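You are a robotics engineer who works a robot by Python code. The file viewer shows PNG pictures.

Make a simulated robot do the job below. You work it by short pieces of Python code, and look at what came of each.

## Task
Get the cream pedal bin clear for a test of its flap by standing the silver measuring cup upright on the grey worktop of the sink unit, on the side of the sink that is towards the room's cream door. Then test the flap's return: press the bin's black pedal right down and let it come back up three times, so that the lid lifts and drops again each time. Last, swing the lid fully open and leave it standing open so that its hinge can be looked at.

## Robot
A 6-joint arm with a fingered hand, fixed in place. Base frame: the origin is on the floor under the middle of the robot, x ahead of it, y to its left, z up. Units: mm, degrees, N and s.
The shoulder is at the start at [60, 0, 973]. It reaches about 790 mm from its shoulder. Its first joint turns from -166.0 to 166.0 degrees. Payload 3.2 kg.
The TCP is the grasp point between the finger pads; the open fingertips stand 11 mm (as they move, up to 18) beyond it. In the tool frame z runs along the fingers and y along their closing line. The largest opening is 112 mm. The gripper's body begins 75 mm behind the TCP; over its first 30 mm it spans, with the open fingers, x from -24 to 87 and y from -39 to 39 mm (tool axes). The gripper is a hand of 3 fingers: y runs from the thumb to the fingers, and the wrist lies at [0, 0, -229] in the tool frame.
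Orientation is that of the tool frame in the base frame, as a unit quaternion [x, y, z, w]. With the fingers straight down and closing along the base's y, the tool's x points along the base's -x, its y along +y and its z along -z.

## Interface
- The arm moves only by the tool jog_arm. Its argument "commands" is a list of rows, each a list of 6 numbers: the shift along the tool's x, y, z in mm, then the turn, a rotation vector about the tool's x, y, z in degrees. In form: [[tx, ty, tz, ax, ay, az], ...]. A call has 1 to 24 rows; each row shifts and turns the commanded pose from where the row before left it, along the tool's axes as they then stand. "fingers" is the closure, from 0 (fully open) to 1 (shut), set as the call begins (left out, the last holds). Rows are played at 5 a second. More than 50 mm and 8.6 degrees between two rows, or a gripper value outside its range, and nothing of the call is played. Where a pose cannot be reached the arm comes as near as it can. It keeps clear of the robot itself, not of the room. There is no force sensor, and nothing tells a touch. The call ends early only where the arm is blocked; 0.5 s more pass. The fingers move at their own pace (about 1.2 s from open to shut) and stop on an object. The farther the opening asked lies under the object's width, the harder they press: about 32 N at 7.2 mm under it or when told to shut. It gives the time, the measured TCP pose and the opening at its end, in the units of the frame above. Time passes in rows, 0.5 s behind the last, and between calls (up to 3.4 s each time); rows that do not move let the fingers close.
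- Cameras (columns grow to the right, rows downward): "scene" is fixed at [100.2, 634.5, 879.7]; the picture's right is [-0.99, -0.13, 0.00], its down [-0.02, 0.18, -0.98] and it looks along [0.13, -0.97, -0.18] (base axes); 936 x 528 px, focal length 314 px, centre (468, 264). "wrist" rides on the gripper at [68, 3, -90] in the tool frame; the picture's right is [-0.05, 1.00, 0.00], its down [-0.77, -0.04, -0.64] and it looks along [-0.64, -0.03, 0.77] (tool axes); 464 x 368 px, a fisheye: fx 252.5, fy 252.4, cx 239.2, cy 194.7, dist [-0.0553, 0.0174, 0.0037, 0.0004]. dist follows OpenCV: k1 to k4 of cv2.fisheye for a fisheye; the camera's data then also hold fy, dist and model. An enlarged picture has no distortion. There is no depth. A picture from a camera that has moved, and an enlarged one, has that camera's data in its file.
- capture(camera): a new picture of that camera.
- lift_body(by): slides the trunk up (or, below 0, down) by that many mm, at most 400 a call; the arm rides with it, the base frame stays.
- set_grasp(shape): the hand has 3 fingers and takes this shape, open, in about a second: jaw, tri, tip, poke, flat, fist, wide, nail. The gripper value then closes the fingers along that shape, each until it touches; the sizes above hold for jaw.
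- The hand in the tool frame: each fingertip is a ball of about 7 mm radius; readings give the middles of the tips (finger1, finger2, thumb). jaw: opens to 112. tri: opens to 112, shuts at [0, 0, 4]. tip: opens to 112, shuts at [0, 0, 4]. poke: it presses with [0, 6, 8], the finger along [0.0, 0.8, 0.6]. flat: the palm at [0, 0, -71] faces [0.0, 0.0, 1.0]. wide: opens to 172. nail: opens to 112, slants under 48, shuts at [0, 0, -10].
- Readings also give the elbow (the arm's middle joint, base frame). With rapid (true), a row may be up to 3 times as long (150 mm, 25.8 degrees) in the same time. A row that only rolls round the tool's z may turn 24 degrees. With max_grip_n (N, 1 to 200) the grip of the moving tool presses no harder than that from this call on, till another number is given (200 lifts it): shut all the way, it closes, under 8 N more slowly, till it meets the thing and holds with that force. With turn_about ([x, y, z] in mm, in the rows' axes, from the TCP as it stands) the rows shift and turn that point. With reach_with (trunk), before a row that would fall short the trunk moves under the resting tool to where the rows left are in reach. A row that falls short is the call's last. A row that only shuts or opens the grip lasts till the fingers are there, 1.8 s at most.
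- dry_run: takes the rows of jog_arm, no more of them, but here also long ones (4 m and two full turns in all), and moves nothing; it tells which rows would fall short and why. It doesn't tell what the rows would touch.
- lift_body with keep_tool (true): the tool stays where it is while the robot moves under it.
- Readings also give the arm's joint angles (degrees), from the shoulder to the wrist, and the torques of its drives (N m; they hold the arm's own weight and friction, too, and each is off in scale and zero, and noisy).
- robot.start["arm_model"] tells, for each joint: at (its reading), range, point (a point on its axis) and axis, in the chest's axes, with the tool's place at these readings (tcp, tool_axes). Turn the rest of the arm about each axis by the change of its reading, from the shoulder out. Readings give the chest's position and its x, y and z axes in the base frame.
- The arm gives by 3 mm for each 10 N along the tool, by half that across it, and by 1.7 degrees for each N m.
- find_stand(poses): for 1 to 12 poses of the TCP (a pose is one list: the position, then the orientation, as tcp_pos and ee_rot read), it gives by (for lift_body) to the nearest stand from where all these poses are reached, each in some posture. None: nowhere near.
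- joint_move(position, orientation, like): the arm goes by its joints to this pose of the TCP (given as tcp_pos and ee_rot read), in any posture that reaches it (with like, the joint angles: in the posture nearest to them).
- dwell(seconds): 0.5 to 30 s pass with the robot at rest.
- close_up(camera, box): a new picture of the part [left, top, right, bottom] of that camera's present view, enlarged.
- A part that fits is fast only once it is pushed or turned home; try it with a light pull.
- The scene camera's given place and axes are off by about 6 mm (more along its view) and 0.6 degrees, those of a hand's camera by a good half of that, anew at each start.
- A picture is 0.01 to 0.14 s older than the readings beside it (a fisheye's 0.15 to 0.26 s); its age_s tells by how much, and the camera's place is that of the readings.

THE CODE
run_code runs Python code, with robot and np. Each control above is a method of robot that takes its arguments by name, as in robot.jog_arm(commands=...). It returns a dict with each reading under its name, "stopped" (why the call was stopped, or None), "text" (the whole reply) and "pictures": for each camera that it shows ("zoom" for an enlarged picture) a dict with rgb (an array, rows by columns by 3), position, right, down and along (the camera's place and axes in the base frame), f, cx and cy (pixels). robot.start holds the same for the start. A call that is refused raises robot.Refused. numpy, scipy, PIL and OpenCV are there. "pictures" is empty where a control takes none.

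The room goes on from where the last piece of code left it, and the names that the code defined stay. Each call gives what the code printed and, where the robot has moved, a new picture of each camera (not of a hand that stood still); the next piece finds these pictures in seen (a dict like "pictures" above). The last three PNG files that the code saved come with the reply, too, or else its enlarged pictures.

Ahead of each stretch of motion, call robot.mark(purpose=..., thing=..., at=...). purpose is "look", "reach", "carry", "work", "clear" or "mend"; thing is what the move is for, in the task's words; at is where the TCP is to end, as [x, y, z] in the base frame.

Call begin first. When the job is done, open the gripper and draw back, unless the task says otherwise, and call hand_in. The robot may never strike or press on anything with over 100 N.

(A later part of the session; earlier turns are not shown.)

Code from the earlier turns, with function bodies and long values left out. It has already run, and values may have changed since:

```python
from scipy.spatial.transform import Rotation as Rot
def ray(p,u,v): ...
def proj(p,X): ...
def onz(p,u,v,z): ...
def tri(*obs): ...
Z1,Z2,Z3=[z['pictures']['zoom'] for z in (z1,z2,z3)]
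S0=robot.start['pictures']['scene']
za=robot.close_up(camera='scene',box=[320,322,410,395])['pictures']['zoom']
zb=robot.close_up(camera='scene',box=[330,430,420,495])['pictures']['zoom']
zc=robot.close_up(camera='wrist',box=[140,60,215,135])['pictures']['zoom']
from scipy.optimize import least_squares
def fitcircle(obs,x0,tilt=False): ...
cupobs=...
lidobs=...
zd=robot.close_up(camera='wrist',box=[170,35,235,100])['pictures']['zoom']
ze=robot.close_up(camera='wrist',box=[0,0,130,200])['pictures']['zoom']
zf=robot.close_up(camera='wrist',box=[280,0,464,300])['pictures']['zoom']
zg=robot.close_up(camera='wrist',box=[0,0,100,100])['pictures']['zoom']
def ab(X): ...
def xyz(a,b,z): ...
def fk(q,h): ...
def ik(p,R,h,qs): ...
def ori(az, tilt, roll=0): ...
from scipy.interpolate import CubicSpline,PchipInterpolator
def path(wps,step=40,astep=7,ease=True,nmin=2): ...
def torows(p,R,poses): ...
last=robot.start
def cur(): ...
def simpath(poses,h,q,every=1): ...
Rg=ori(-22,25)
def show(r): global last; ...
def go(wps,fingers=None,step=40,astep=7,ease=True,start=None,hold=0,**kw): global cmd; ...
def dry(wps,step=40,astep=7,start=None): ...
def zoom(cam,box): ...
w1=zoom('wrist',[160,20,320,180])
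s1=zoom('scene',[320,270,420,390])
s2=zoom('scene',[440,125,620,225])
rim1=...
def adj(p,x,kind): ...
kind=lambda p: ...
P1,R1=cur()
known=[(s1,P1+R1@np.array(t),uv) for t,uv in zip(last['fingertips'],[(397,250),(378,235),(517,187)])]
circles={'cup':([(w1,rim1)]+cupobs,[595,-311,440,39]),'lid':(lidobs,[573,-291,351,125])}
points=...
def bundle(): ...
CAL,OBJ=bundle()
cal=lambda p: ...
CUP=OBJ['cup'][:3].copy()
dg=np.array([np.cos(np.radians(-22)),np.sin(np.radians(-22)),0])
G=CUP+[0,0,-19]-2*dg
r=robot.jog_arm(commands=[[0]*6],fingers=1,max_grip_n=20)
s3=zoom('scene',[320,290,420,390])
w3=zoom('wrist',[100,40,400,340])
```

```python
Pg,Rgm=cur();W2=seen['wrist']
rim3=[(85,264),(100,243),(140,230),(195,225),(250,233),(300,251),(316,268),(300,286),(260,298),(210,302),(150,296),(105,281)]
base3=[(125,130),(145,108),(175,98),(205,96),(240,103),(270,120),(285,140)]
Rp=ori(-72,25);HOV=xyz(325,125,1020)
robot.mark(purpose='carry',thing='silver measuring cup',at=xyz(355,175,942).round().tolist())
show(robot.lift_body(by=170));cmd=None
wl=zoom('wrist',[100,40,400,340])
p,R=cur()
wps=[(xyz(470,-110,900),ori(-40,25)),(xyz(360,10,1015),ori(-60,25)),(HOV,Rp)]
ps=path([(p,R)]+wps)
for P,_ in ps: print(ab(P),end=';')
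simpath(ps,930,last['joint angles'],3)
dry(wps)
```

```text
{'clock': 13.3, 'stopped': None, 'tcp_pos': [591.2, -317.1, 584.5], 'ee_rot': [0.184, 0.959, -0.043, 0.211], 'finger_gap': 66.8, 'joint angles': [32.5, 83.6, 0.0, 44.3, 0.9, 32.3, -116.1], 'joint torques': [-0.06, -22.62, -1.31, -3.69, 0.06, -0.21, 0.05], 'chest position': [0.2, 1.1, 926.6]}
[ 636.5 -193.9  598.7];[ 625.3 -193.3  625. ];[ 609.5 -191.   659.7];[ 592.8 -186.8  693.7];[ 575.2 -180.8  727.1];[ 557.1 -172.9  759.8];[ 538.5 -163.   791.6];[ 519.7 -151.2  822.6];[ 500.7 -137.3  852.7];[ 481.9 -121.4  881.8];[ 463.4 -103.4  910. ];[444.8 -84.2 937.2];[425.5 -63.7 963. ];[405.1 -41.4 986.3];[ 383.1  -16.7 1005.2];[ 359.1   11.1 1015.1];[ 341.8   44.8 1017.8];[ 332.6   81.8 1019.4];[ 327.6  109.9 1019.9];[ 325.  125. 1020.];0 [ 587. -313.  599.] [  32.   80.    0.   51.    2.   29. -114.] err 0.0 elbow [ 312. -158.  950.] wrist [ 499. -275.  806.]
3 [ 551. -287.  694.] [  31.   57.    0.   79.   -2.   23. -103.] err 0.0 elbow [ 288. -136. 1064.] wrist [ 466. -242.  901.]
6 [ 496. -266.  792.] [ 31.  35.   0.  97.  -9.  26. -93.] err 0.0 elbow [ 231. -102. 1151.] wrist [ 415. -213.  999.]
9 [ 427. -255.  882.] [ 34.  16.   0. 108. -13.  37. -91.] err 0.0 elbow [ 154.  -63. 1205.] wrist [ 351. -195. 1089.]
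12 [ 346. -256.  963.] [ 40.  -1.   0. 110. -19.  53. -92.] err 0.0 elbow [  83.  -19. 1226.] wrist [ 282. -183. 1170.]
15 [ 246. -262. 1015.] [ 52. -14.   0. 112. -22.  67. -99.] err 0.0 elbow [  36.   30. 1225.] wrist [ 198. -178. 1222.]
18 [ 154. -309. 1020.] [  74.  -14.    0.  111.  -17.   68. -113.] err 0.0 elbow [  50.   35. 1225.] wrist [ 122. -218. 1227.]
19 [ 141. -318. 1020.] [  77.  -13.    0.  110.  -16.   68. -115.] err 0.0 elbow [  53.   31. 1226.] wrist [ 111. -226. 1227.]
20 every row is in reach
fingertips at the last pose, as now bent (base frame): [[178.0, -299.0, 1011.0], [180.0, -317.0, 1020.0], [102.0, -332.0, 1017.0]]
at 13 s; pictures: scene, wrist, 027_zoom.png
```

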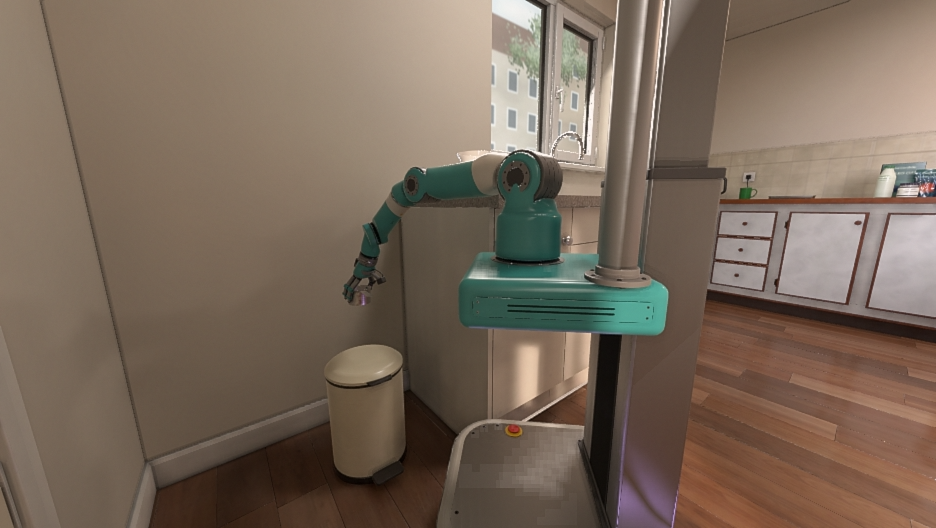

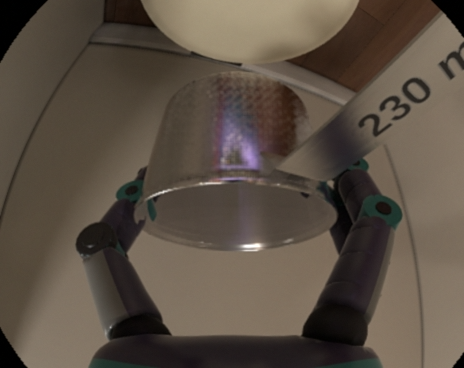

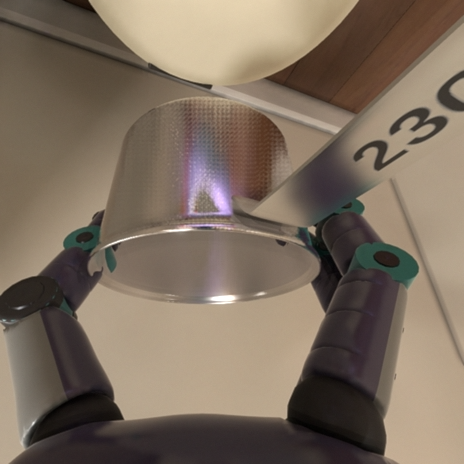

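```python
r=go(wps);print(r['fingertips'])
w4=zoom('wrist',[100,40,400,340]);w5=zoom('wrist',[0,0,464,368]);s4=zoom('scene',[440,110,600,215])
```

```text
{'clock': 17.7, 'stopped': None, 'tcp_pos': [139.9, -319.2, 1019.2], 'ee_rot': [0.574, 0.79, -0.125, 0.177], 'finger_gap': 66.7, 'joint angles': [77.9, -12.4, 0.0, 108.9, -15.7, 69.0, -115.9], 'joint torques': [-0.02, -4.97, -1.41, -4.2, 0.03, -0.2, 0.09], 'chest position': [0.1, 1.2, 926.6]}
20 rows; err [-1.5 -1.  -0.8] 0.33 deg
[[9.9, 41.2, 4.5], [-10.0, 38.0, 4.4], [0.5, -41.0, 3.3]]
at 18 s; pictures: scene, wrist, 031_zoom.png, 032_zoom.png, 033_zoom.png
```

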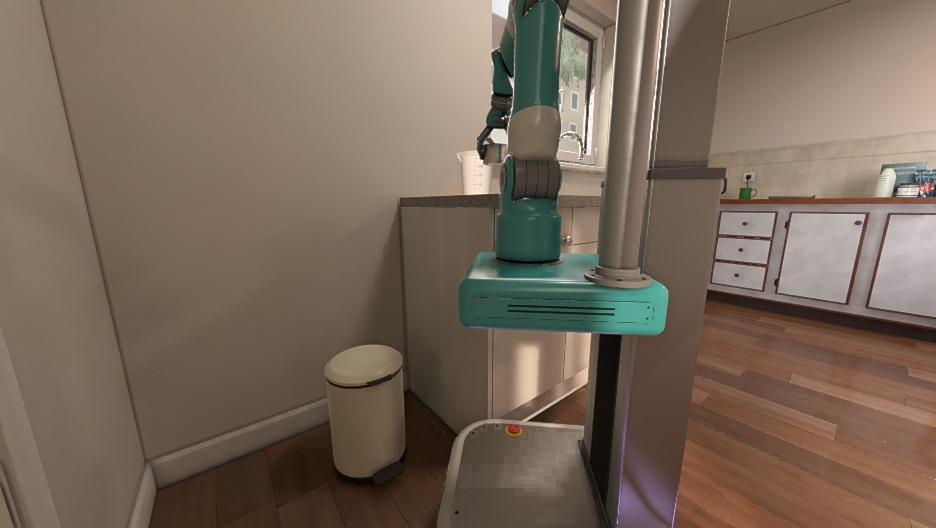

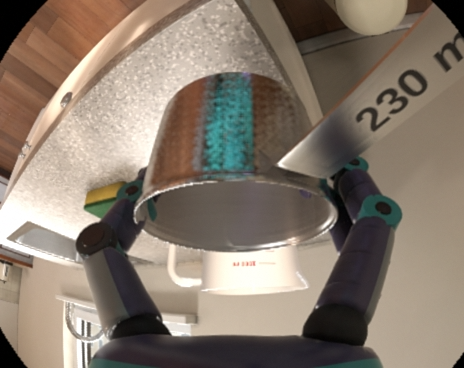

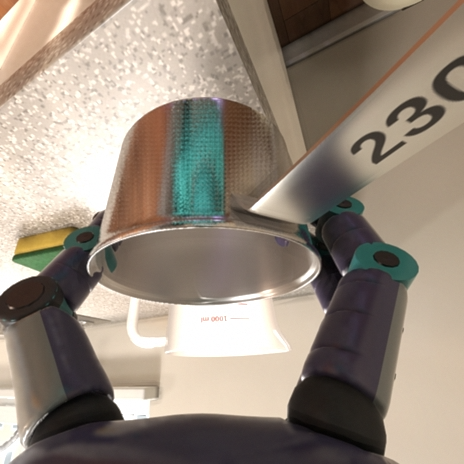

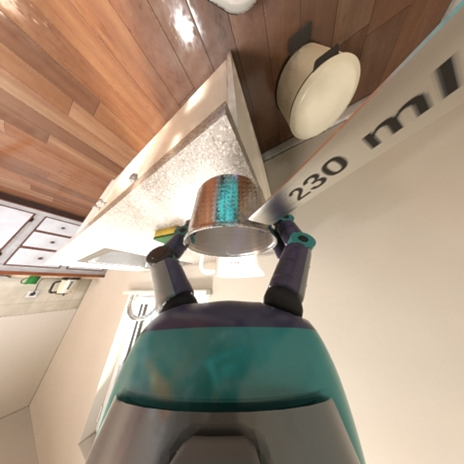

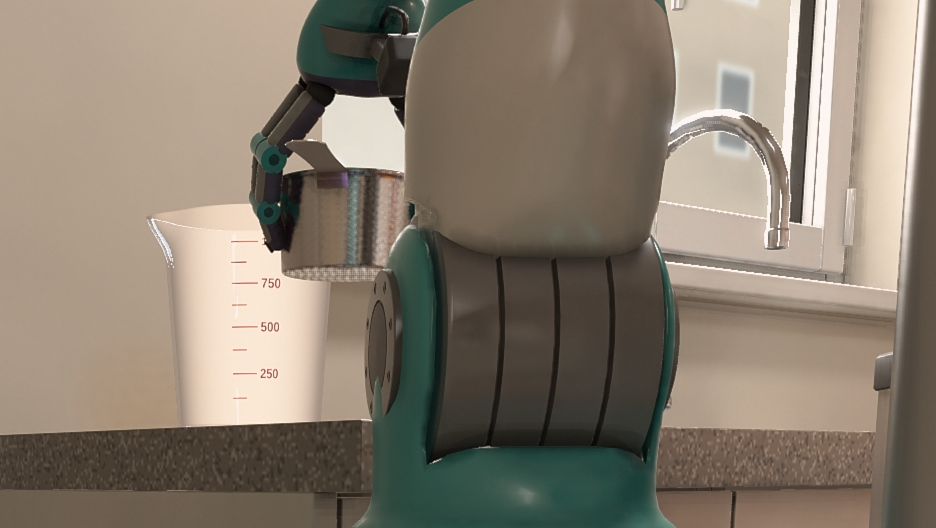

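```python
W3=seen['wrist'];S3=seen['scene'];Ph,Rh=cur()
w6=zoom('wrist',[170,0,330,110]);w7=zoom('wrist',[0,150,200,310]);s5=zoom('scene',[470,130,520,215])
for nm,uv in dict(sponge1=(85,191),sponge2=(122,180),sink1=(27,221),sink2=(7,239),sink3=(82,243),front=(30,165),front2=(130,50),end=(290,95),end2=(250,20)).items():
    print(nm,ab(onz(cal(W3),*uv,910)))
print('jug handle',[ab(v) for v in [tri((cal(W3),171,275),(cal(s2),326,180))[0]]], 'spout',tri((cal(W3),308,287),(cal(s2),85,151)))
rim4=[(88,262),(102,243),(140,229),(195,223),(250,231),(300,250),(321,270),(304,289),(260,300),(210,304),(150,297),(107,281)]
x,e=fitcircle([(w3,rim3)],[595,-315,436,39,0,0],True);print(x.round(3).tolist(),e)
def fitr(p,pts,r,x0):
    def res(x):
        n=np.array([x[3],x[4],1.]);n/=np.linalg.norm(n);o_=[]
        for u,v in pts:
            o,d=ray(p,u,v);X=o+d*((x[:3]-o)@n)/(d@n);o_.append((np.linalg.norm(X-x[:3])-r)*abs(d@n)**.5)
        return o_
    s=least_squares(res,list(x0)+[0,0]);return s.x,np.abs(s.fun).max()
for p,pts,P,R in((w3,rim3,Pg,Rgm),(w4,rim4,Ph,Rh)):
    x,e=fitr(cal(p),pts,39.5,P+[0,0,20]);n=np.array([x[3],x[4],1]);n/=np.linalg.norm(n)
    print('centre-TCP',x[:3]-P,'in tool',R.T@(x[:3]-P),'normal in tool',(R.T@n).round(3).tolist(),'world',n.round(3).tolist(),e)
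```

```text
sponge1 [392. 456. 910.]
sponge2 [409.2 364.8 910. ]
sink1 [369.6 834.6 910. ]
sink2 [ 376.9 1377.4  910. ]
sink3 [580.  852.1 910. ]
front [282.8 463.5 910. ]
front2 [278.1 193.  910. ]
end [390.3 110.5 910. ]
end2 [308.6 106.9 910. ]
jug handle [array([ 468. ,  300.1, 1036.6])] spout (array([ 286.9, -516.8, 1054.9]), [0.2, 0.2])
[502.8, -277.9, 468.2, 0.0, -0.022, 0.022] 2.7796954373181677e-09
centre-TCP [-2.2 -2.2 23. ] in tool [ -8.5  -3.  -21.3] normal in tool [-0.432, -0.05, -0.901] world [-0.005, -0.047, 0.999] 0.44387641358202473
centre-TCP [-3.   0.5 26. ] in tool [ -9.8  -2.6 -24.1] normal in tool [-0.418, -0.055, -0.907] world [-0.059, -0.014, 0.998] 0.696752915060584
at 18 s; pictures: 035_zoom.png, 036_zoom.png, 037_zoom.png
```

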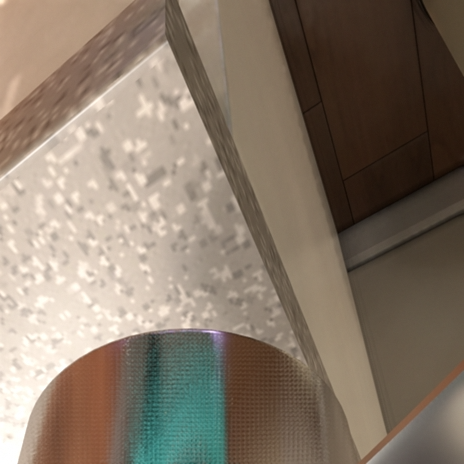

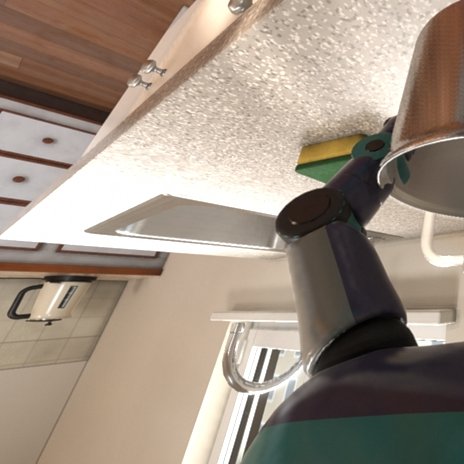

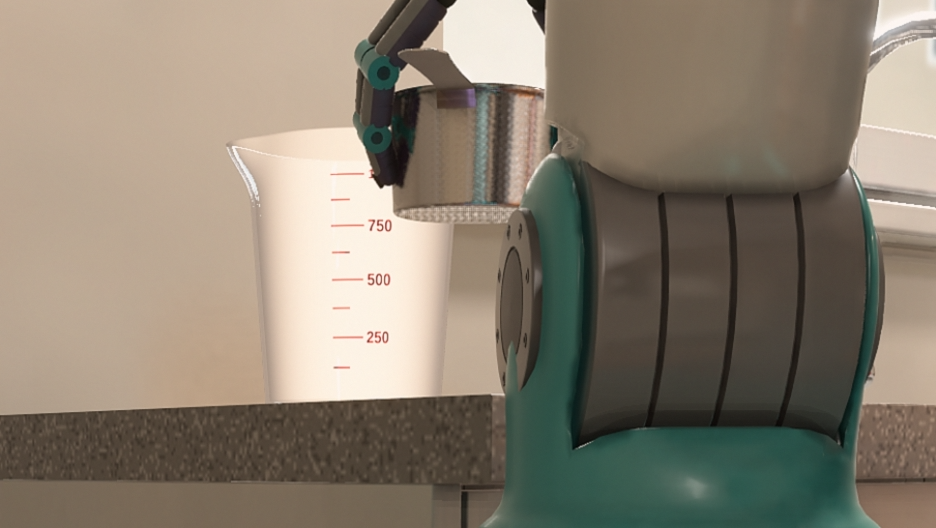

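```python
def ony(p,u,v,y):
    o,d=ray(p,u,v);return o+d*(y-o[1])/d[1]
for c in (lambda p:p,cal):
    print('cup bottom',ony(c(s5),472,213.5,-319),'rim',ony(c(s5),475,84,-280),'corner',ony(c(s5),491,394,-272))
    print('corner tri',tri((c(s5),491,394),(c(w6),168,40)),'lower',tri((c(s5),491,486),(c(w6),166,0))[0])
    print('finger1',ony(c(s5),384,178,(Ph+Rh@np.array(last['fingertips'][0]))[1]),Ph+Rh@np.array(last['fingertips'][0]))
print(Ph)
print('lid top at grasp',onz(cal(s3),430,325,386), ony(cal(s3),432,320,-317))
```

```text
cup bottom [ 144.9 -319.   996.8] rim [ 142.6 -280.  1047.2] corner [ 132.9 -272.   912.6]
corner tri (array([ 127.9, -272.9,  912.3]), [5.0, 5.0]) lower [ 127.9 -278.1  871.4]
finger1 [ 184.6 -299.7 1010.8] [ 176.9 -299.7 1011.2]
cup bottom [ 139.4 -319.   991.4] rim [ 137.  -280.  1041.9] corner [ 127.9 -272.   907.4]
corner tri (array([ 125.8, -276.5,  907.4]), [2.3, 2.3]) lower [ 125.8 -281.2  866.3]
finger1 [ 179.1 -299.7 1005.6] [ 176.9 -299.7 1011.2]
[ 139.9 -319.2 1019.2]
lid top at grasp [ 583.8 -307.8  386. ] [ 586.9 -317.   384.8]
at 18 s; pictures: none, as the robot has not moved
```

```python
Rp2=Rot.from_rotvec(np.radians([-0.5,2.3,0])).as_matrix()@Rh
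T=xyz(370,208,934)
robot.mark(purpose='carry',thing='silver measuring cup',at=T.round().tolist())
p,R=cur()
ps=path([(p,R),(xyz(362,193,985),Rp2),(T+[0,0,14],Rp2)],step=24,ease=False)+[(T+[0,0,6],Rp2),(T+[0,0,2],Rp2),(T,Rp2)]
r=robot.jog_arm(commands=torows(p,R,ps));show(r);print(T,len(ps),r['fingertips'])
w8=zoom('wrist',[100,40,400,340]);s6=zoom('scene',[465,150,535,220])
```

```text
{'clock': 19.9, 'stopped': None, 'tcp_pos': [115.7, -406.9, 937.3], 'ee_rot': [0.572, 0.791, -0.141, 0.163], 'finger_gap': 66.4, 'joint angles': [84.0, 5.7, 0.0, 108.1, -8.1, 48.5, -117.7], 'joint torques': [0.01, -6.87, -1.5, -1.88, -0.05, 0.04, -0.03], 'chest position': [-0.1, 1.5, 926.7]}
[ 114.6 -408.7  934. ] 9 [[9.9, 41.2, 4.5], [-10.0, 38.3, 3.7], [0.5, -41.0, 3.3]]
at 20 s; pictures: scene, wrist, 039_zoom.png, 040_zoom.png
```

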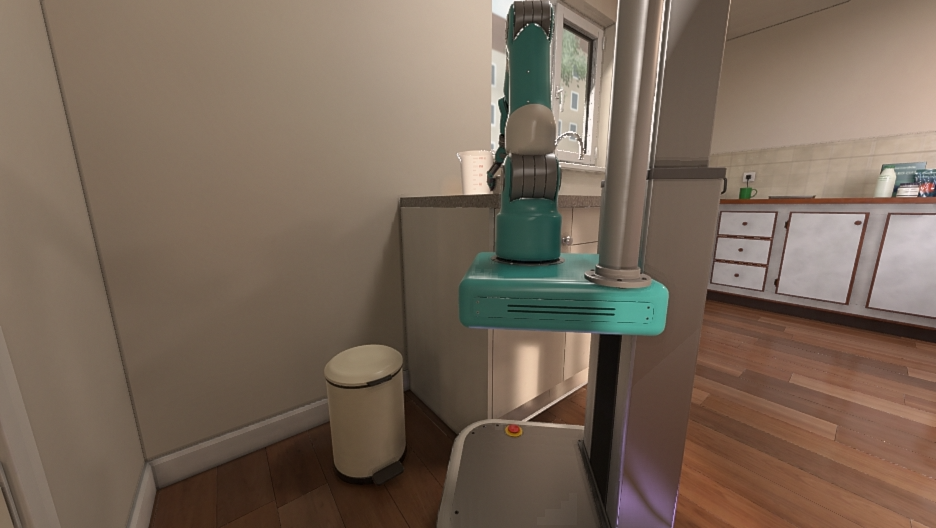

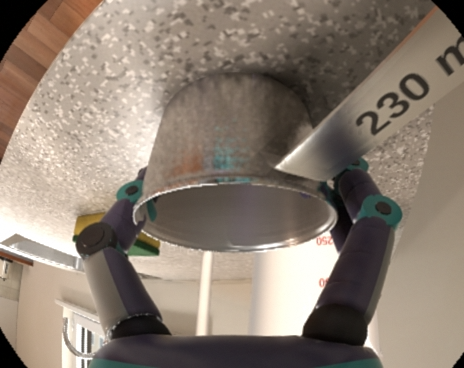

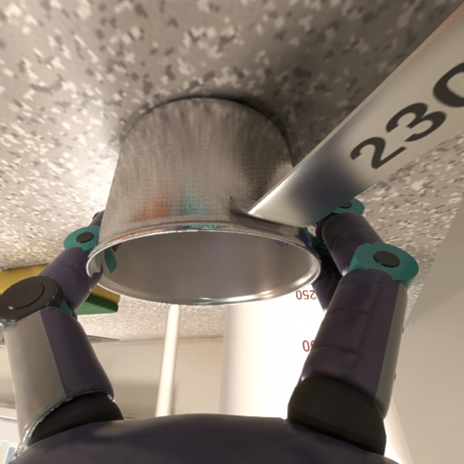

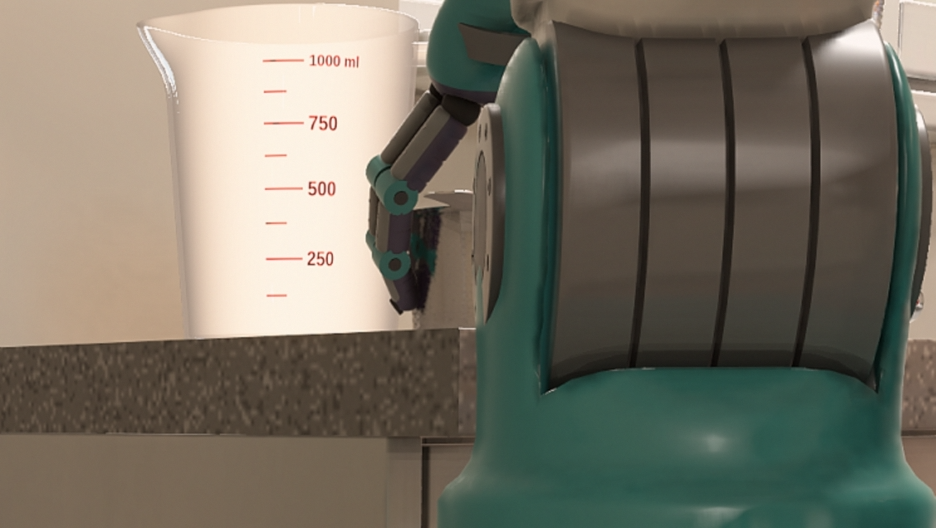

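```python
p,R=cur()
RET=p-R[:,2]*85+[0,0,15]
robot.mark(purpose='clear',thing='silver measuring cup',at=RET.round().tolist())
p1=p+[0,0,1.5]
ps=[(p1,R),(p1,R),(p1,R)]+path([(p1,R),(RET,R)],step=28)
r=robot.jog_arm(commands=torows(p,R,ps),fingers=0);show(r);cmd=None
w9=zoom('wrist',[120,0,360,240])
print('estop',tri((cal(Z1),895,335),(cal(ze),412,179)))
Pe=tri((cal(Z1),895,335),(cal(ze),412,179))[0]
print('base outline',[onz(cal(zf),u,v,Pe[2]-15).round().tolist() for u,v in [(70,170),(85,192),(120,196),(150,190),(168,165),(174,120)]])
print('trunk',tri((cal(S0),460,255),(cal(zf),232,102)))
```

```text
{'clock': 22.0, 'stopped': None, 'tcp_pos': [106.0, -372.3, 1027.3], 'ee_rot': [0.572, 0.792, -0.141, 0.161], 'finger_gap': 111.4, 'joint angles': [84.9, -3.3, 0.0, 98.5, -15.9, 70.9, -123.9], 'joint torques': [0.09, -6.33, -1.58, -4.65, 0.08, -0.17, 0.01], 'chest position': [-0.0, 1.2, 926.6]}
estop (array([  74. , -160.2,  252. ]), [0.3, 0.3])
base outline [[154.0, -212.0, 237.0], [225.0, -159.0, 237.0], [246.0, -1.0, 237.0], [233.0, 134.0, 237.0], [162.0, 203.0, 237.0], [48.0, 207.0, 237.0]]
trunk (array([177.3, 162.8, 800.7]), [5.4, 5.4])
at 22 s; pictures: scene, wrist, 043_zoom.png
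```

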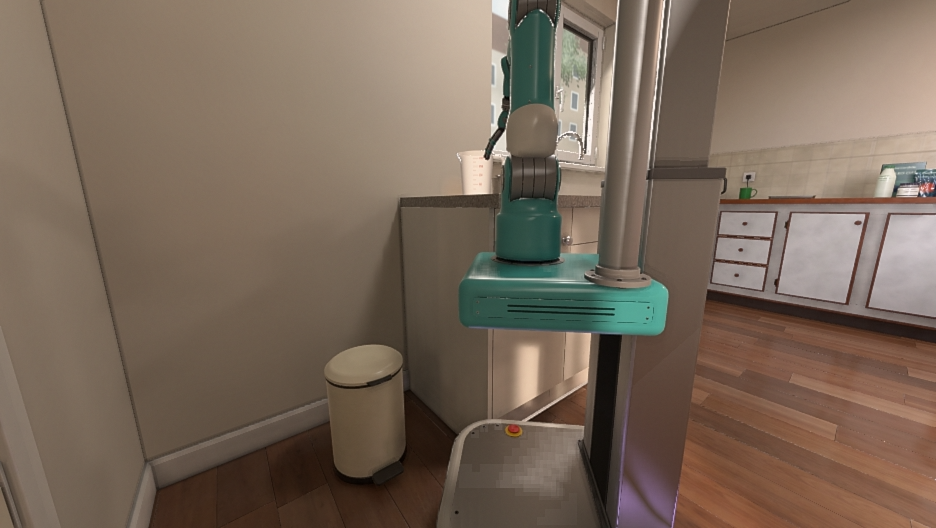

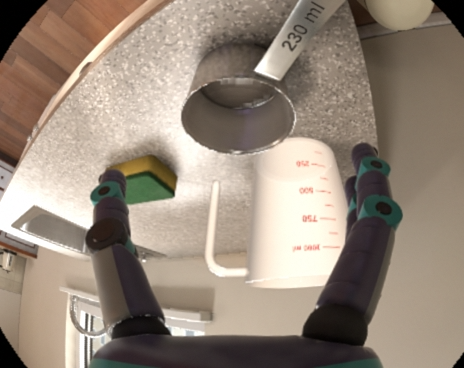

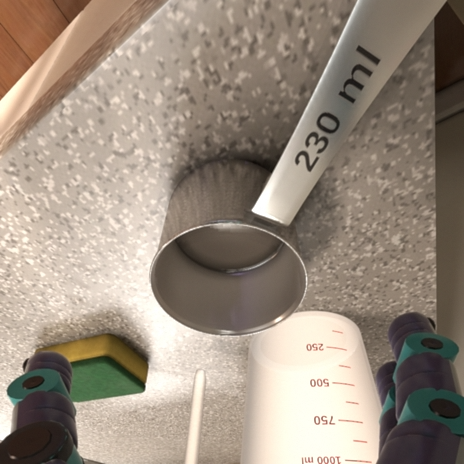

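```python
BB=-197.5
Rpd=ori(-45,35)
p,R=cur()
wps=[(xyz(345,10,1025),ori(-58,27)),(xyz(385,-150,850),ori(-47,32)),(xyz(400,BB,545),Rpd)]
ps=path([(p,R)]+wps,step=44)
print(len(ps),[ab(P).round().tolist() for P,_ in ps])
q=simpath(ps,927,last['joint angles'],3)
print('pedal')
ps=path([(xyz(400,BB,180),Rpd),(xyz(460,BB,80),Rpd),(xyz(460,BB,25),Rpd)])
q=simpath(ps,562,q,2)
print('tab')
Rl=ori(-45,90)
ps=path([(xyz(460,BB,80),Rpd),(xyz(420,BB,200),ori(-45,62)),(xyz(440,BB,325),Rl),(xyz(474,BB,325),Rl)])
q=simpath(ps,562,q,2)
print('arc')
ps=[(xyz(740-255*np.cos(t),BB,335+255*np.sin(t)),Rl) for t in np.radians(np.arange(0,106,15))]
q=simpath(ps,562,q,1)
dry(wps,step=44)
```

```text
19 [[338.0, 171.0, 1027.0], [338.0, 139.0, 1027.0], [338.0, 96.0, 1027.0], [340.0, 54.0, 1026.0], [345.0, 11.0, 1025.0], [352.0, -29.0, 1013.0], [360.0, -62.0, 987.0], [368.0, -91.0, 957.0], [375.0, -115.0, 922.0], [381.0, -136.0, 885.0], [385.0, -151.0, 846.0], [389.0, -163.0, 805.0], [392.0, -173.0, 763.0], [395.0, -181.0, 721.0], [397.0, -188.0, 679.0], [399.0, -193.0, 637.0], [400.0, -196.0, 594.0], [400.0, -197.0, 562.0], [400.0, -197.0, 545.0]]
0 [ 118. -360. 1027.] [  83.   -5.    0.  101.  -16.   71. -123.] err 0.0 elbow [  61.   -6. 1225.] wrist [  94. -267. 1235.]
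3 [ 203. -278. 1026.] [  63.  -17.    0.  112.  -19.   69. -110.] err 0.0 elbow [  36.   46. 1220.] wrist [ 157. -188. 1231.]
6 [ 299. -211.  987.] [ 35. -16.   0. 121. -27.  57. -80.] err 0.0 elbow [  20.   28. 1221.] wrist [ 233. -122. 1188.]
9 [ 365. -173.  885.] [ 20.  -3.   0. 133. -42.  30. -41.] err 0.0 elbow [  80.   -7. 1224.] wrist [ 287.  -84. 1081.]
12 [ 400. -155.  763.] [  14.   22.    0.  138. -123.   22.   51.] err 0.0 elbow [ 197.  -35. 1189.] wrist [314. -65. 955.]
15 [ 418. -145.  637.] [  11.   51.    0.  132. -158.   42.   81.] err 0.0 elbow [ 305.  -49. 1088.] wrist [328. -54. 826.]
18 [ 422. -143.  545.] [  11.   70.    0.  121. -166.   52.   85.] err 0.0 elbow [345. -53. 995.] wrist [330. -51. 732.]
pedal
0 [ 429. -150.  171.] [  12.   72.    0.  117. -166.   50.   84.] err 0.0 elbow [346. -59. 622.] wrist [337. -57. 358.]
2 [ 455. -176.  127.] [  15.   81.    0.  103. -164.   45.   81.] err 0.0 elbow [347. -79. 577.] wrist [362. -83. 314.]
4 [ 465. -186.   63.] [  17.   93.    0.   87. -162.   41.   80.] err 0.0 elbow [341. -84. 512.] wrist [372. -93. 250.]
6 [ 465. -186.   25.] [  17.  101.    0.   77. -160.   39.   79.] err 0.0 elbow [332. -81. 472.] wrist [372. -93. 212.]
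tab
0 [ 460. -181.   92.] [  15.   89.    0.   95. -165.   48.   80.] err 0.0 elbow [346. -78. 536.] wrist [362. -82. 273.]
2 [ 444. -165.  143.] [   9.   85.    0.  109. -170.   72.   80.] err 0.0 elbow [354. -48. 554.] wrist [322. -42. 292.]
4 [ 437. -157.  201.] [   3.   83.    0.  118. -172.   95.   76.] err 0.0 elbow [357. -18. 563.] wrist [293. -14. 308.]
6 [ 440. -160.  274.] [   1.   79.    0.  125. -175.  113.   69.] err 0.0 elbow [357.  -5. 585.] wrist [283.  -4. 332.]
8 [ 449. -170.  324.] [   2.   79.    0.  124. -184.  132.   57.] err 0.0 elbow [357. -11. 585.] wrist [287.  -8. 331.]
10 [ 475. -196.  325.] [   8.   79.    0.  117. -188.  129.   54.] err 0.0 elbow [354. -39. 585.] wrist [313. -34. 325.]
arc
0 [ 483. -203.  335.] [   9.   77.    0.  117. -188.  127.   54.] err 0.0 elbow [352. -47. 597.] wrist [321. -42. 335.]
1 [ 489. -209.  401.] [  10.   63.    0.  126. -186.  121.   54.] err 0.0 elbow [335. -49. 664.] wrist [327. -48. 401.]
2 [ 507. -227.  462.] [  13.   51.    0.  127. -182.  107.   55.] err 0.0 elbow [304. -56. 723.] wrist [345. -66. 463.]
3 [ 535. -256.  515.] [  17.   42.    0.  122. -178.   91.   55.] err 0.0 elbow [275. -65. 758.] wrist [374. -94. 515.]
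4 [ 573. -293.  556.] [  21.   40.    0.  110. -173.   75.   56.] err 0.0 elbow [263. -76. 766.] wrist [ 411. -132.  556.]
5 [ 616. -337.  581.] [  24.   44.    0.   93. -168.   59.   56.] err 0.0 elbow [270. -93. 751.] wrist [ 454. -175.  581.]
6 [ 663. -384.  590.] [  27.   54.    0.   70. -161.   45.   54.] err 0.0 elbow [ 291. -116.  709.] wrist [ 501. -222.  590.]
7 [ 710. -430.  581.] [  29.   75.    0.   27. -133.   24.   33.] err 0.0 elbow [ 318. -142.  605.] wrist [ 548. -269.  581.]
19 every row is in reach
fingertips at the last pose, as now bent (base frame): [[464.0, -95.0, 536.0], [476.0, -107.0, 548.0], [380.0, -191.0, 542.0]]
at 22 s; pictures: scene, wrist
```

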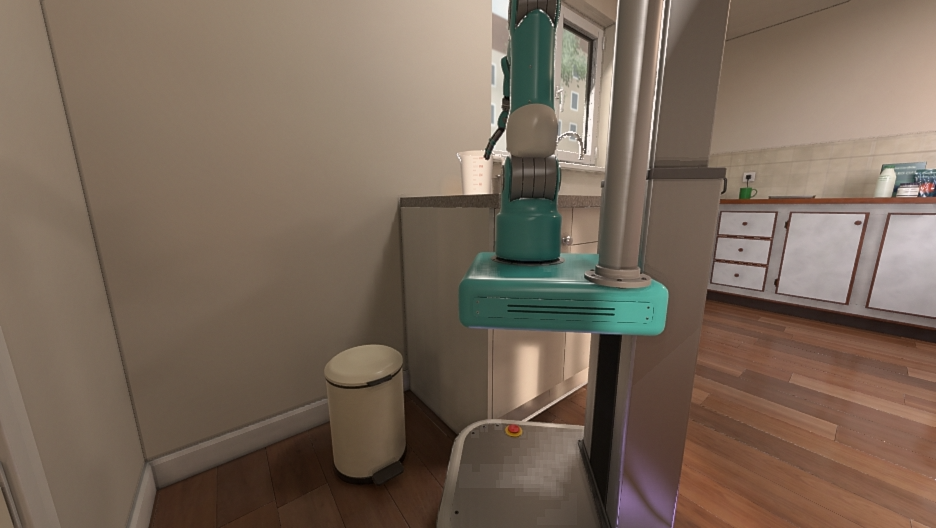

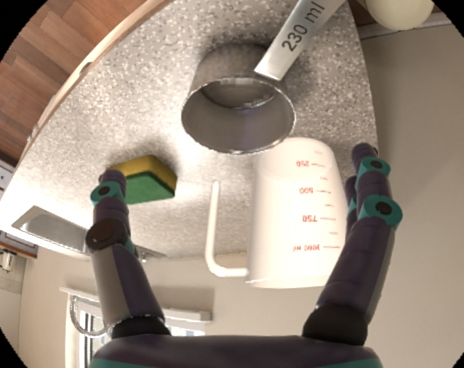

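```python
q1,e=ik(xyz(400,BB,545),Rpd,927,[11,70,0,121,40,-52,-120]);print(q1,e)
print('pedal')
q=simpath(path([(xyz(400,BB,180),Rpd),(xyz(460,BB,80),Rpd),(xyz(460,BB,25),Rpd)]),562,q1,3)
print('tab')
q=simpath(path([(xyz(460,BB,80),Rpd),(xyz(420,BB,200),ori(-45,62)),(xyz(440,BB,325),Rl),(xyz(474,BB,325),Rl)]),562,q,3)
print('arc')
q=simpath([(xyz(740-255*np.cos(t),BB,335+255*np.sin(t)),Rl) for t in np.radians(np.arange(0,106,15))],562,q,1)
qc=np.array(last['joint angles'])
for s in np.linspace(0,1,11):
    qq=qc+(q1-qc)*s;P,Rm,pts=fk(qq,927);print(round(s,1),qq.round(),ab(P).round(),'z axis',Rm[:,2].round(2).tolist())
```

```text
[ 10.6  70.2   0.  120.6  41.3 -51.5 -67.7] 2.2537288389691513e-05
pedal
0 [ 429. -150.  171.] [ 12.  72.   0. 118.  41. -50. -69.] err 0.0 elbow [346. -59. 622.] wrist [337. -57. 358.]
3 [ 464. -184.   96.] [ 16.  87.   0.  95.  38. -42. -78.] err 0.0 elbow [345. -84. 545.] wrist [371. -92. 283.]
6 [ 465. -186.   25.] [ 17. 101.   0.  77.  40. -39. -81.] err 0.0 elbow [332. -81. 472.] wrist [372. -93. 212.]
tab
0 [ 460. -181.   92.] [ 15.  89.   0.  95.  40. -48. -75.] err 0.0 elbow [346. -78. 536.] wrist [361. -82. 273.]
3 [ 438. -159.  172.] [  6.  84.   0. 115.  58. -84. -53.] err 0.0 elbow [356. -31. 559.] wrist [305. -26. 301.]
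6 [ 440. -160.  274.] [   1.   79.    0.  125.   79. -113.  -37.] err 0.0 elbow [357.  -5. 585.] wrist [283.  -4. 332.]
9 [ 464. -185.  325.] [   5.   79.    0.  120.   90. -132.  -29.] err 0.0 elbow [356. -28. 583.] wrist [302. -23. 325.]
10 [ 475. -196.  325.] [   8.   79.    0.  117.   85. -129.  -33.] err 0.0 elbow [354. -39. 585.] wrist [313. -34. 325.]
arc
0 [ 483. -203.  335.] [   9.   77.    0.  117.   82. -127.  -36.] err 0.0 elbow [352. -47. 597.] wrist [321. -42. 335.]
1 [ 489. -209.  401.] [  10.   63.    0.  126.   76. -121.  -43.] err 0.0 elbow [335. -49. 664.] wrist [327. -48. 401.]
2 [ 507. -227.  462.] [  13.   51.    0.  127.   66. -107.  -57.] err 0.0 elbow [304. -56. 723.] wrist [345. -66. 463.]
3 [ 535. -256.  515.] [ 17.  42.   0. 122.  56. -91. -71.] err 0.0 elbow [275. -65. 758.] wrist [374. -94. 515.]
4 [ 573. -293.  556.] [ 21.  40.   0. 110.  48. -75. -82.] err 0.0 elbow [263. -76. 766.] wrist [ 411. -132.  556.]
5 [ 616. -337.  581.] [ 24.  44.   0.  93.  44. -60. -92.] err 0.0 elbow [270. -93. 751.] wrist [ 454. -175.  581.]
6 [ 663. -384.  590.] [  27.   54.    0.   70.   42.  -45. -103.] err 0.0 elbow [ 291. -116.  709.] wrist [ 501. -222.  590.]
7 [ 710. -430.  581.] [  29.   75.    0.   28.   59.  -24. -135.] err 0.0 elbow [ 318. -142.  605.] wrist [ 548. -269.  581.]
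0.0 [  85.   -3.    0.   98.  -16.   71. -124.] [ 338.  188. 1027.] z axis [0.09, -0.41, -0.91]
0.1 [  77.    4.    0.  101.  -10.   59. -118.] [400. 165. 980.] z axis [0.16, -0.4, -0.9]
0.2 [  70.   11.    0.  103.   -4.   46. -113.] [453. 128. 929.] z axis [0.23, -0.38, -0.9]
0.3 [  63.   19.    0.  105.    1.   34. -107.] [493.  80. 876.] z axis [0.28, -0.36, -0.89]
0.4 [  55.   26.    0.  107.    7.   22. -101.] [519.  27. 821.] z axis [0.33, -0.34, -0.88]
0.5 [ 48.  33.   0. 110.  13.  10. -96.] [529. -28. 767.] z axis [0.35, -0.33, -0.87]
0.6 [ 40.  41.   0. 112.  18.  -3. -90.] [524. -79. 714.] z axis [0.37, -0.33, -0.87]
0.7 [ 33.  48.   0. 114.  24. -15. -85.] [ 505. -124.  663.] z axis [0.38, -0.34, -0.86]
0.8 [ 25.  56.   0. 116.  30. -27. -79.] [ 476. -159.  618.] z axis [0.38, -0.35, -0.86]
0.9 [ 18.  63.   0. 118.  36. -39. -73.] [ 440. -183.  578.] z axis [0.39, -0.38, -0.84]
1.0 [ 11.  70.   0. 121.  41. -52. -68.] [ 400. -198.  545.] z axis [0.41, -0.41, -0.82]
at 22 s; pictures: none, as the robot has not moved
```

```python
qa=np.array([52,-8,0,103,-14,66,-118.]); qb=np.array([27,8,0,110,-2,38,-106.])
Q=np.array([qc,qa,qb,q1]);tt=np.array([0,.22,.45,1])
fq=PchipInterpolator(tt,Q)
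u=np.linspace(0,1,400);F=[fk(x,926.6) for x in fq(u)]
p,R=cur();dP=p-F[0][0];dR=R@F[0][1].T
print(dP,np.degrees(Rot.from_matrix(dR).magnitude()))
PP=np.array([f[0] for f in F])+np.outer(1-u,dP);RR=Rot.from_matrix([f[1] for f in F])
c=np.r_[0,np.cumsum(np.maximum(np.linalg.norm(np.diff(PP,axis=0),axis=1)/45,np.degrees((RR[:-1].inv()*RR[1:]).magnitude())/7.5))]
n=int(np.ceil(c[-1]+1.7));w=np.ones(n);w[0]=w[-1]=.4;w[1]=w[-2]=.75
uu=np.interp(np.cumsum(w)/w.sum()*c[-1],c,u)
psj=[]
for s in uu:
    P,Rm,_=fk(fq(s),926.6);psj.append((P+dP*(1-s),Rm));print(ab(psj[-1][0]).round(),fq(s).round())
rows=torows(p,R,psj);print(len(rows))
ext=[(xyz(474,BB,690),Rl)]
print(robot.dry_run(commands=torows(p,R,psj+ext))['text'])
print(robot.dry_run(commands=torows(p,R,path([(p,R)]+wps,step=44)+ext))['text'])
```

```text
[-0.1  0.1  1. ] 0.09016581726744871
[ 347.  173. 1032.] [  82.   -4.    0.   99.  -16.   71. -124.]
[ 361.  144. 1038.] [  77.   -6.    0.   99.  -16.   71. -123.]
[ 378.  102. 1043.] [  70.   -7.    0.  100.  -16.   70. -122.]
[ 392.   60. 1043.] [  63.   -8.    0.  101.  -15.   69. -121.]
[ 403.   17. 1039.] [  56.   -8.    0.  102.  -14.   67. -119.]
[ 409.  -27. 1033.] [  49.   -8.    0.  104.  -14.   65. -117.]
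[ 419.  -68. 1018.] [  43.   -6.    0.  105.  -12.   61. -115.]
[ 430. -106.  996.] [  38.   -3.    0.  106.  -10.   55. -113.]
[ 438. -142.  971.] [  33.    1.    0.  108.   -7.   49. -111.]
[ 445. -176.  942.] [  29.    5.    0.  109.   -4.   42. -108.]
[ 453. -204.  909.] [  26.   10.    0.  111.   -0.   34. -104.]
[ 458. -229.  872.] [  23.   16.    0.  112.    4.   26. -101.]
[ 460. -250.  832.] [ 20.  22.   0. 113.   8.  17. -97.]
[ 458. -265.  790.] [ 18.  28.   0. 115.  12.   7. -93.]
[ 454. -273.  747.] [ 15.  34.   0. 116.  17.  -2. -89.]
[ 448. -274.  702.] [ 14.  41.   0. 117.  21. -12. -85.]
[ 440. -266.  659.] [ 12.  48.   0. 118.  26. -21. -81.]
[ 429. -251.  619.] [ 11.  55.   0. 119.  31. -31. -76.]
[ 417. -229.  582.] [ 11.  62.   0. 120.  36. -41. -72.]
[ 406. -209.  557.] [ 11.  67.   0. 120.  39. -48. -69.]
[ 400. -198.  545.] [ 11.  70.   0. 121.  41. -52. -68.]
21
every row is in reach
fingertips at the last pose, as now bent (base frame): [[524.0, -155.0, 680.0], [524.0, -155.0, 700.0], [434.0, -244.0, 690.0]]
would fall short: row 20 (row 20: joint 4 at its end (1 is at the shoulder); short by 150.0 mm and 51.0 degrees; another posture of the arm reaches the last pose; with reach_with the robot looks for a place from which the rows are in reach)
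fingertips at the last pose, as now bent (base frame): [[524.0, -155.0, 680.0], [524.0, -155.0, 700.0], [434.0, -244.0, 690.0]]
at 22 s; pictures: scene, wrist
```

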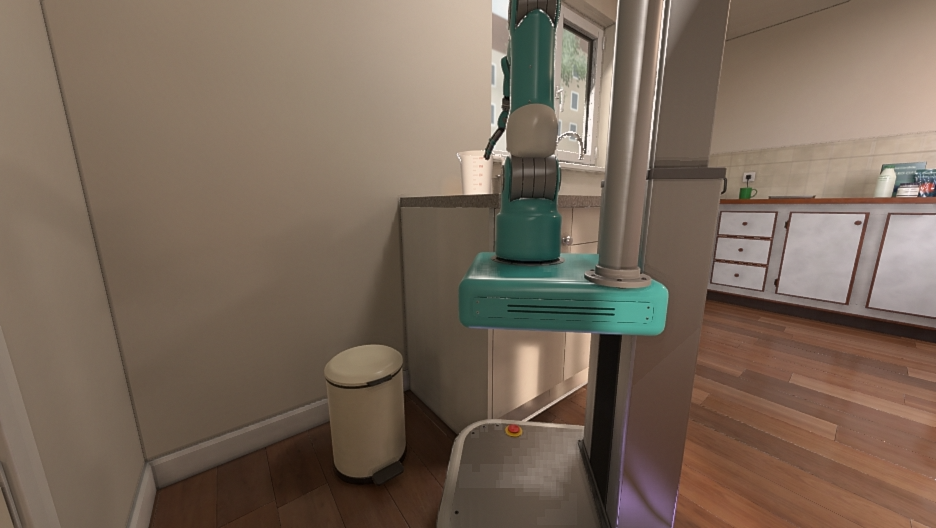

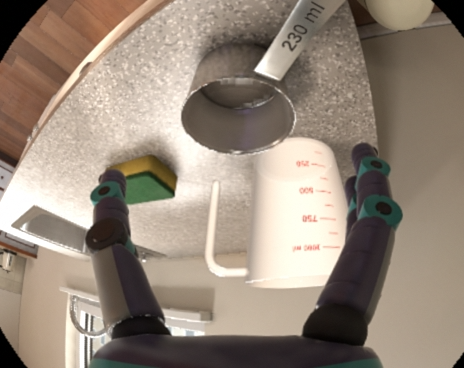

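```python
robot.mark(purpose='reach',thing="bin's black pedal",at=xyz(460,BB,65).round().tolist())
r=robot.jog_arm(commands=rows,fingers=1,max_grip_n=200);show(r);print(r['fingertips'],ab(r['tcp_pos']))
Wt=r['pictures']['wrist']
wt=zoom('wrist',[120,0,360,160])
P,Rm=cur()
if r['stopped'] is None and r['joint angles'][5]<0 and np.linalg.norm(P-psj[-1][0])<12:
    show(robot.lift_body(by=-370));print(ab(last['tcp_pos']))
    wp=zoom('wrist',[140,0,340,200]);sp=zoom('scene',[330,410,450,500])
```

```text
{'clock': 26.7, 'stopped': None, 'tcp_pos': [424.5, -143.9, 544.6], 'ee_rot': [0.365, 0.881, -0.112, 0.278], 'finger_gap': 0.0, 'joint angles': [10.9, 70.2, 0.0, 120.0, 40.8, -51.1, -67.8], 'joint torques': [-0.35, -16.28, -1.43, 0.49, 0.07, -0.21, 0.01], 'chest position': [-0.0, 1.3, 926.6]}
[[9.9, 3.6, 5.1], [-9.3, 2.0, 4.7], [0.6, -6.4, 4.1]] [ 401.9 -198.4  544.6]
Traceback (most recent call last):
  File "code21", line 3, in <module>
    Wt=r['pictures']['wrist']
       ~~~~~~~~~~~~~^^^^^^^^^
KeyError: 'wrist'
at 27 s; pictures: scene, wrist
```

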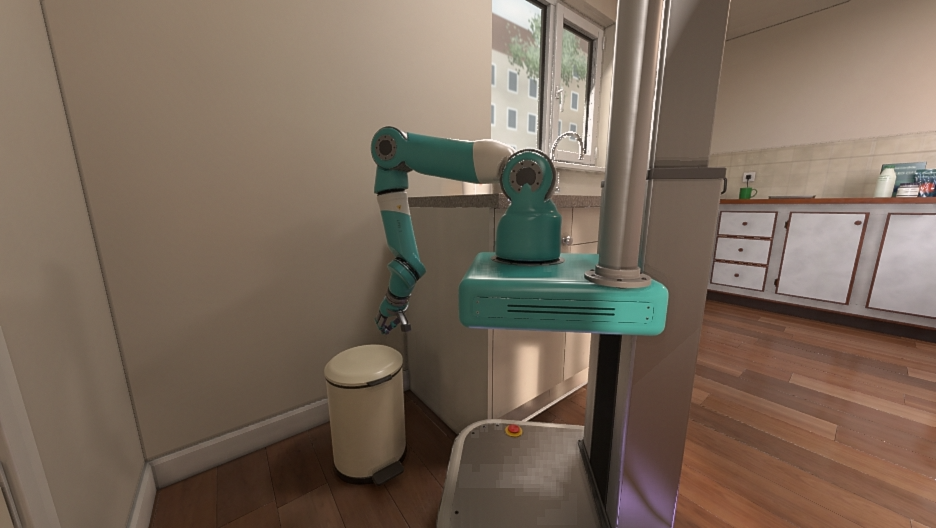

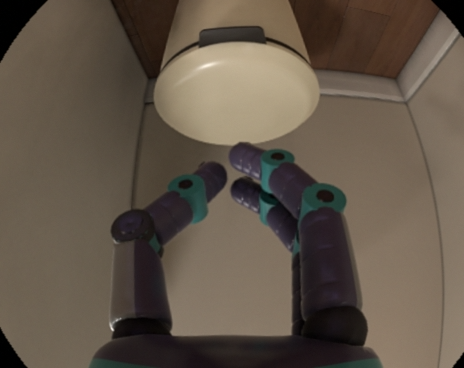

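```python
Wt=seen['wrist']
wt=zoom('wrist',[140,0,340,160])
show(robot.lift_body(by=-370));print(ab(last['tcp_pos']))
wp=zoom('wrist',[140,0,340,200]);sp=zoom('scene',[330,390,450,500])
```

```text
{'clock': 31.7, 'stopped': None, 'tcp_pos': [426.4, -144.6, 176.5], 'ee_rot': [0.365, 0.881, -0.112, 0.278], 'finger_gap': 0.0, 'joint angles': [10.9, 70.1, 0.0, 120.1, 40.8, -51.0, -67.9], 'joint torques': [-0.19, -14.98, -1.47, 0.45, 0.04, -0.29, 0.07], 'chest position': [0.1, 0.1, 559.1]}
[ 403.8 -199.3  176.5]
at 32 s; pictures: scene, wrist, 052_zoom.png, 054_zoom.png, 055_zoom.png
```

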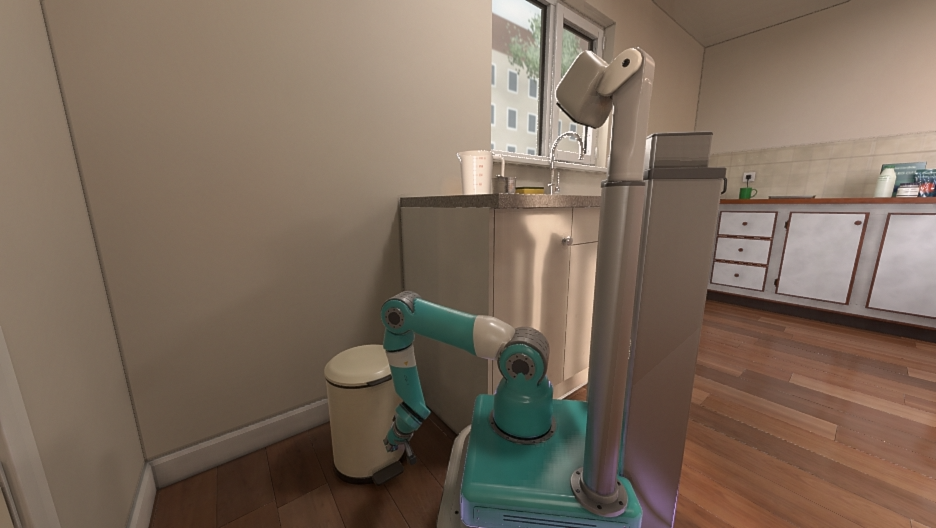

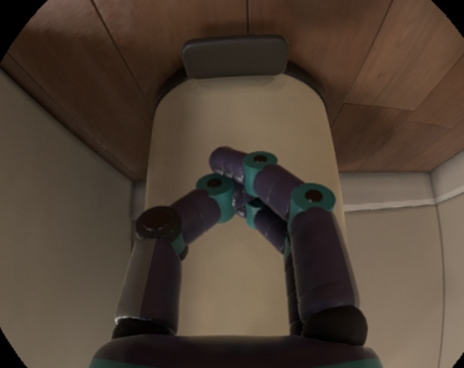

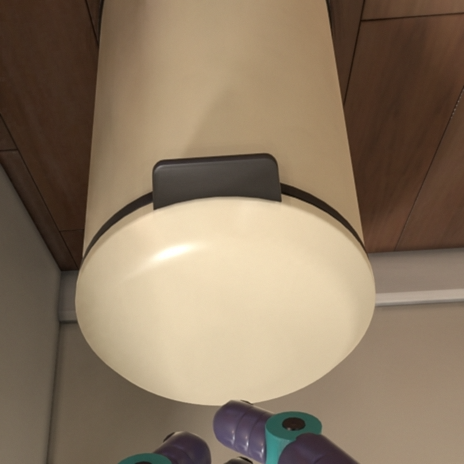

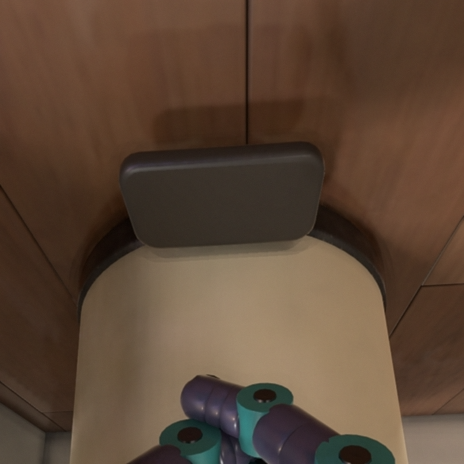

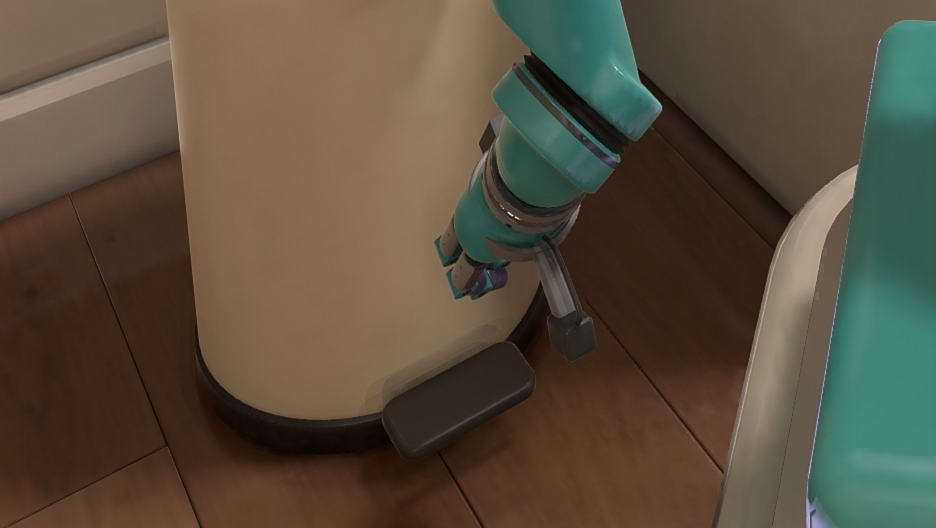

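```python
print(last['fingertips'])
r=robot.capture(camera='wrist');print(r.get('fingertips'))
points.update({'pA':[(zb,489,440),(zd,340,203),(wp,319,153)],'pB':[(zb,701,318),(zd,262,124),(wp,125,164)],'pC':[(zb,657,255),(zd,232,166),(wp,141,244)],'pD':[(zb,447,367),(zd,311,243),(wp,309,234)],
 'tabA':[(za,513,461),(zc,395,130),(wt,275,157)],'tabB':[(za,663,404),(zc,319,62),(wt,155,164)],
 'tabC':[(za,479,439),(zc,383,163),(wt,281,201)],'tabD':[(za,653,378),(zc,294,84),(wt,153,209)]})
circles['lid']=(lidobs+[(wt,[(76,300),(84,262),(115,230),(330,222),(362,255),(376,295)])],[573,-291,351,125])
circles['foot']=([(wp,[(81,305),(95,275),(125,253),(325,243),(360,262),(382,295)]),(zb,[(137,280),(170,335),(240,372),(330,385),(420,378),(690,212),(716,140)])],[573,-291,25,122])
CAL,OBJ=bundle()
```

```text
[[9.7, -4.3, 0.8], [-9.7, -4.4, 0.9], [0.1, 7.1, -1.6]]
None
cal [2.97, -0.23, -5.11, -0.35, 0.2, 0.49, 4.02, 2.37, -1.52, 0.36, -0.12, 0.11] cost 33.716186312011125 162
cup [ 592.4 -309.4  438.5   38.3] [ 637.6 -200.1  438.5]
lid [ 569.1 -289.6  348.   125.6] [ 607.2 -197.6  348. ]
foot [ 570.5 -286.3   26.1  123.5] [ 605.9 -200.9   26.1]
ht [ 504.7 -223.4  444. ] [ 514.9 -198.9  444. ]
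hr [ 560.4 -279.3  439.6] [ 593.7 -198.8  439.6]
tabA [ 489.8 -161.9  353.2] [ 460.8 -231.8  353.2]
tabB [ 443.1 -207.5  354.6] [ 460.1 -166.6  354.6]
pA [ 478.3 -132.3   42.3] [ 431.7 -244.6   42.3]
pB [ 416.9 -192.1   44.1] [ 430.6 -159.    44.1]
pC [ 446.3 -224.8   41.7] [ 474.5 -156.6   41.7]
pD [ 508.  -161.    43.6] [ 473.  -245.4   43.6]
wtb [ 564.  -706.3  907.9] [898.2 100.6 907.9]
wtf [ 125.  -269.3  867.6] [278.8 102.  867.6]
tabC [ 510.8 -175.1  353.9] [ 485.  -237.3  353.9]
tabD [ 456.4 -229.5  353.8] [ 485.  -160.4  353.8]
at 34 s; pictures: none, as the robot has not moved
```

```python
PA,PB=454,-204
p,R=cur();Rpd=R.copy()
ps=path([(p,R),(xyz(PA-6,PB,105),Rpd),(xyz(PA,PB,66),Rpd)],step=28,ease=False)
robot.mark(purpose='work',thing="bin's black pedal",at=xyz(PA,PB,30).round().tolist())
ps+=[(xyz(PA,PB,z),Rpd) for z in (59,53,48,44,40,37)]
r=robot.jog_arm(commands=torows(p,R,ps));show(r);cmd=ps[-1];print(ab(r['tcp_pos']),r['fingertips'])
sp1=zoom('scene',[270,260,450,500]);sp2=zoom('scene',[345,430,425,495])
```

```text
{'clock': 36.5, 'stopped': None, 'tcp_pos': [467.0, -175.8, 40.3], 'ee_rot': [0.365, 0.88, -0.113, 0.281], 'finger_gap': 0.0, 'joint angles': [15.0, 96.8, 0.0, 83.2, 40.1, -40.7, -79.0], 'joint torques': [1.1, -7.32, -1.49, 3.16, 0.28, 1.0, 0.08], 'chest position': [-0.3, 0.2, 559.0]}
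[ 454.5 -205.9   40.3] [[10.9, -4.7, 0.2], [-9.7, -4.4, 0.9], [0.1, 7.1, -1.6]]
at 37 s; pictures: scene, wrist, 059_zoom.png, 060_zoom.png
```

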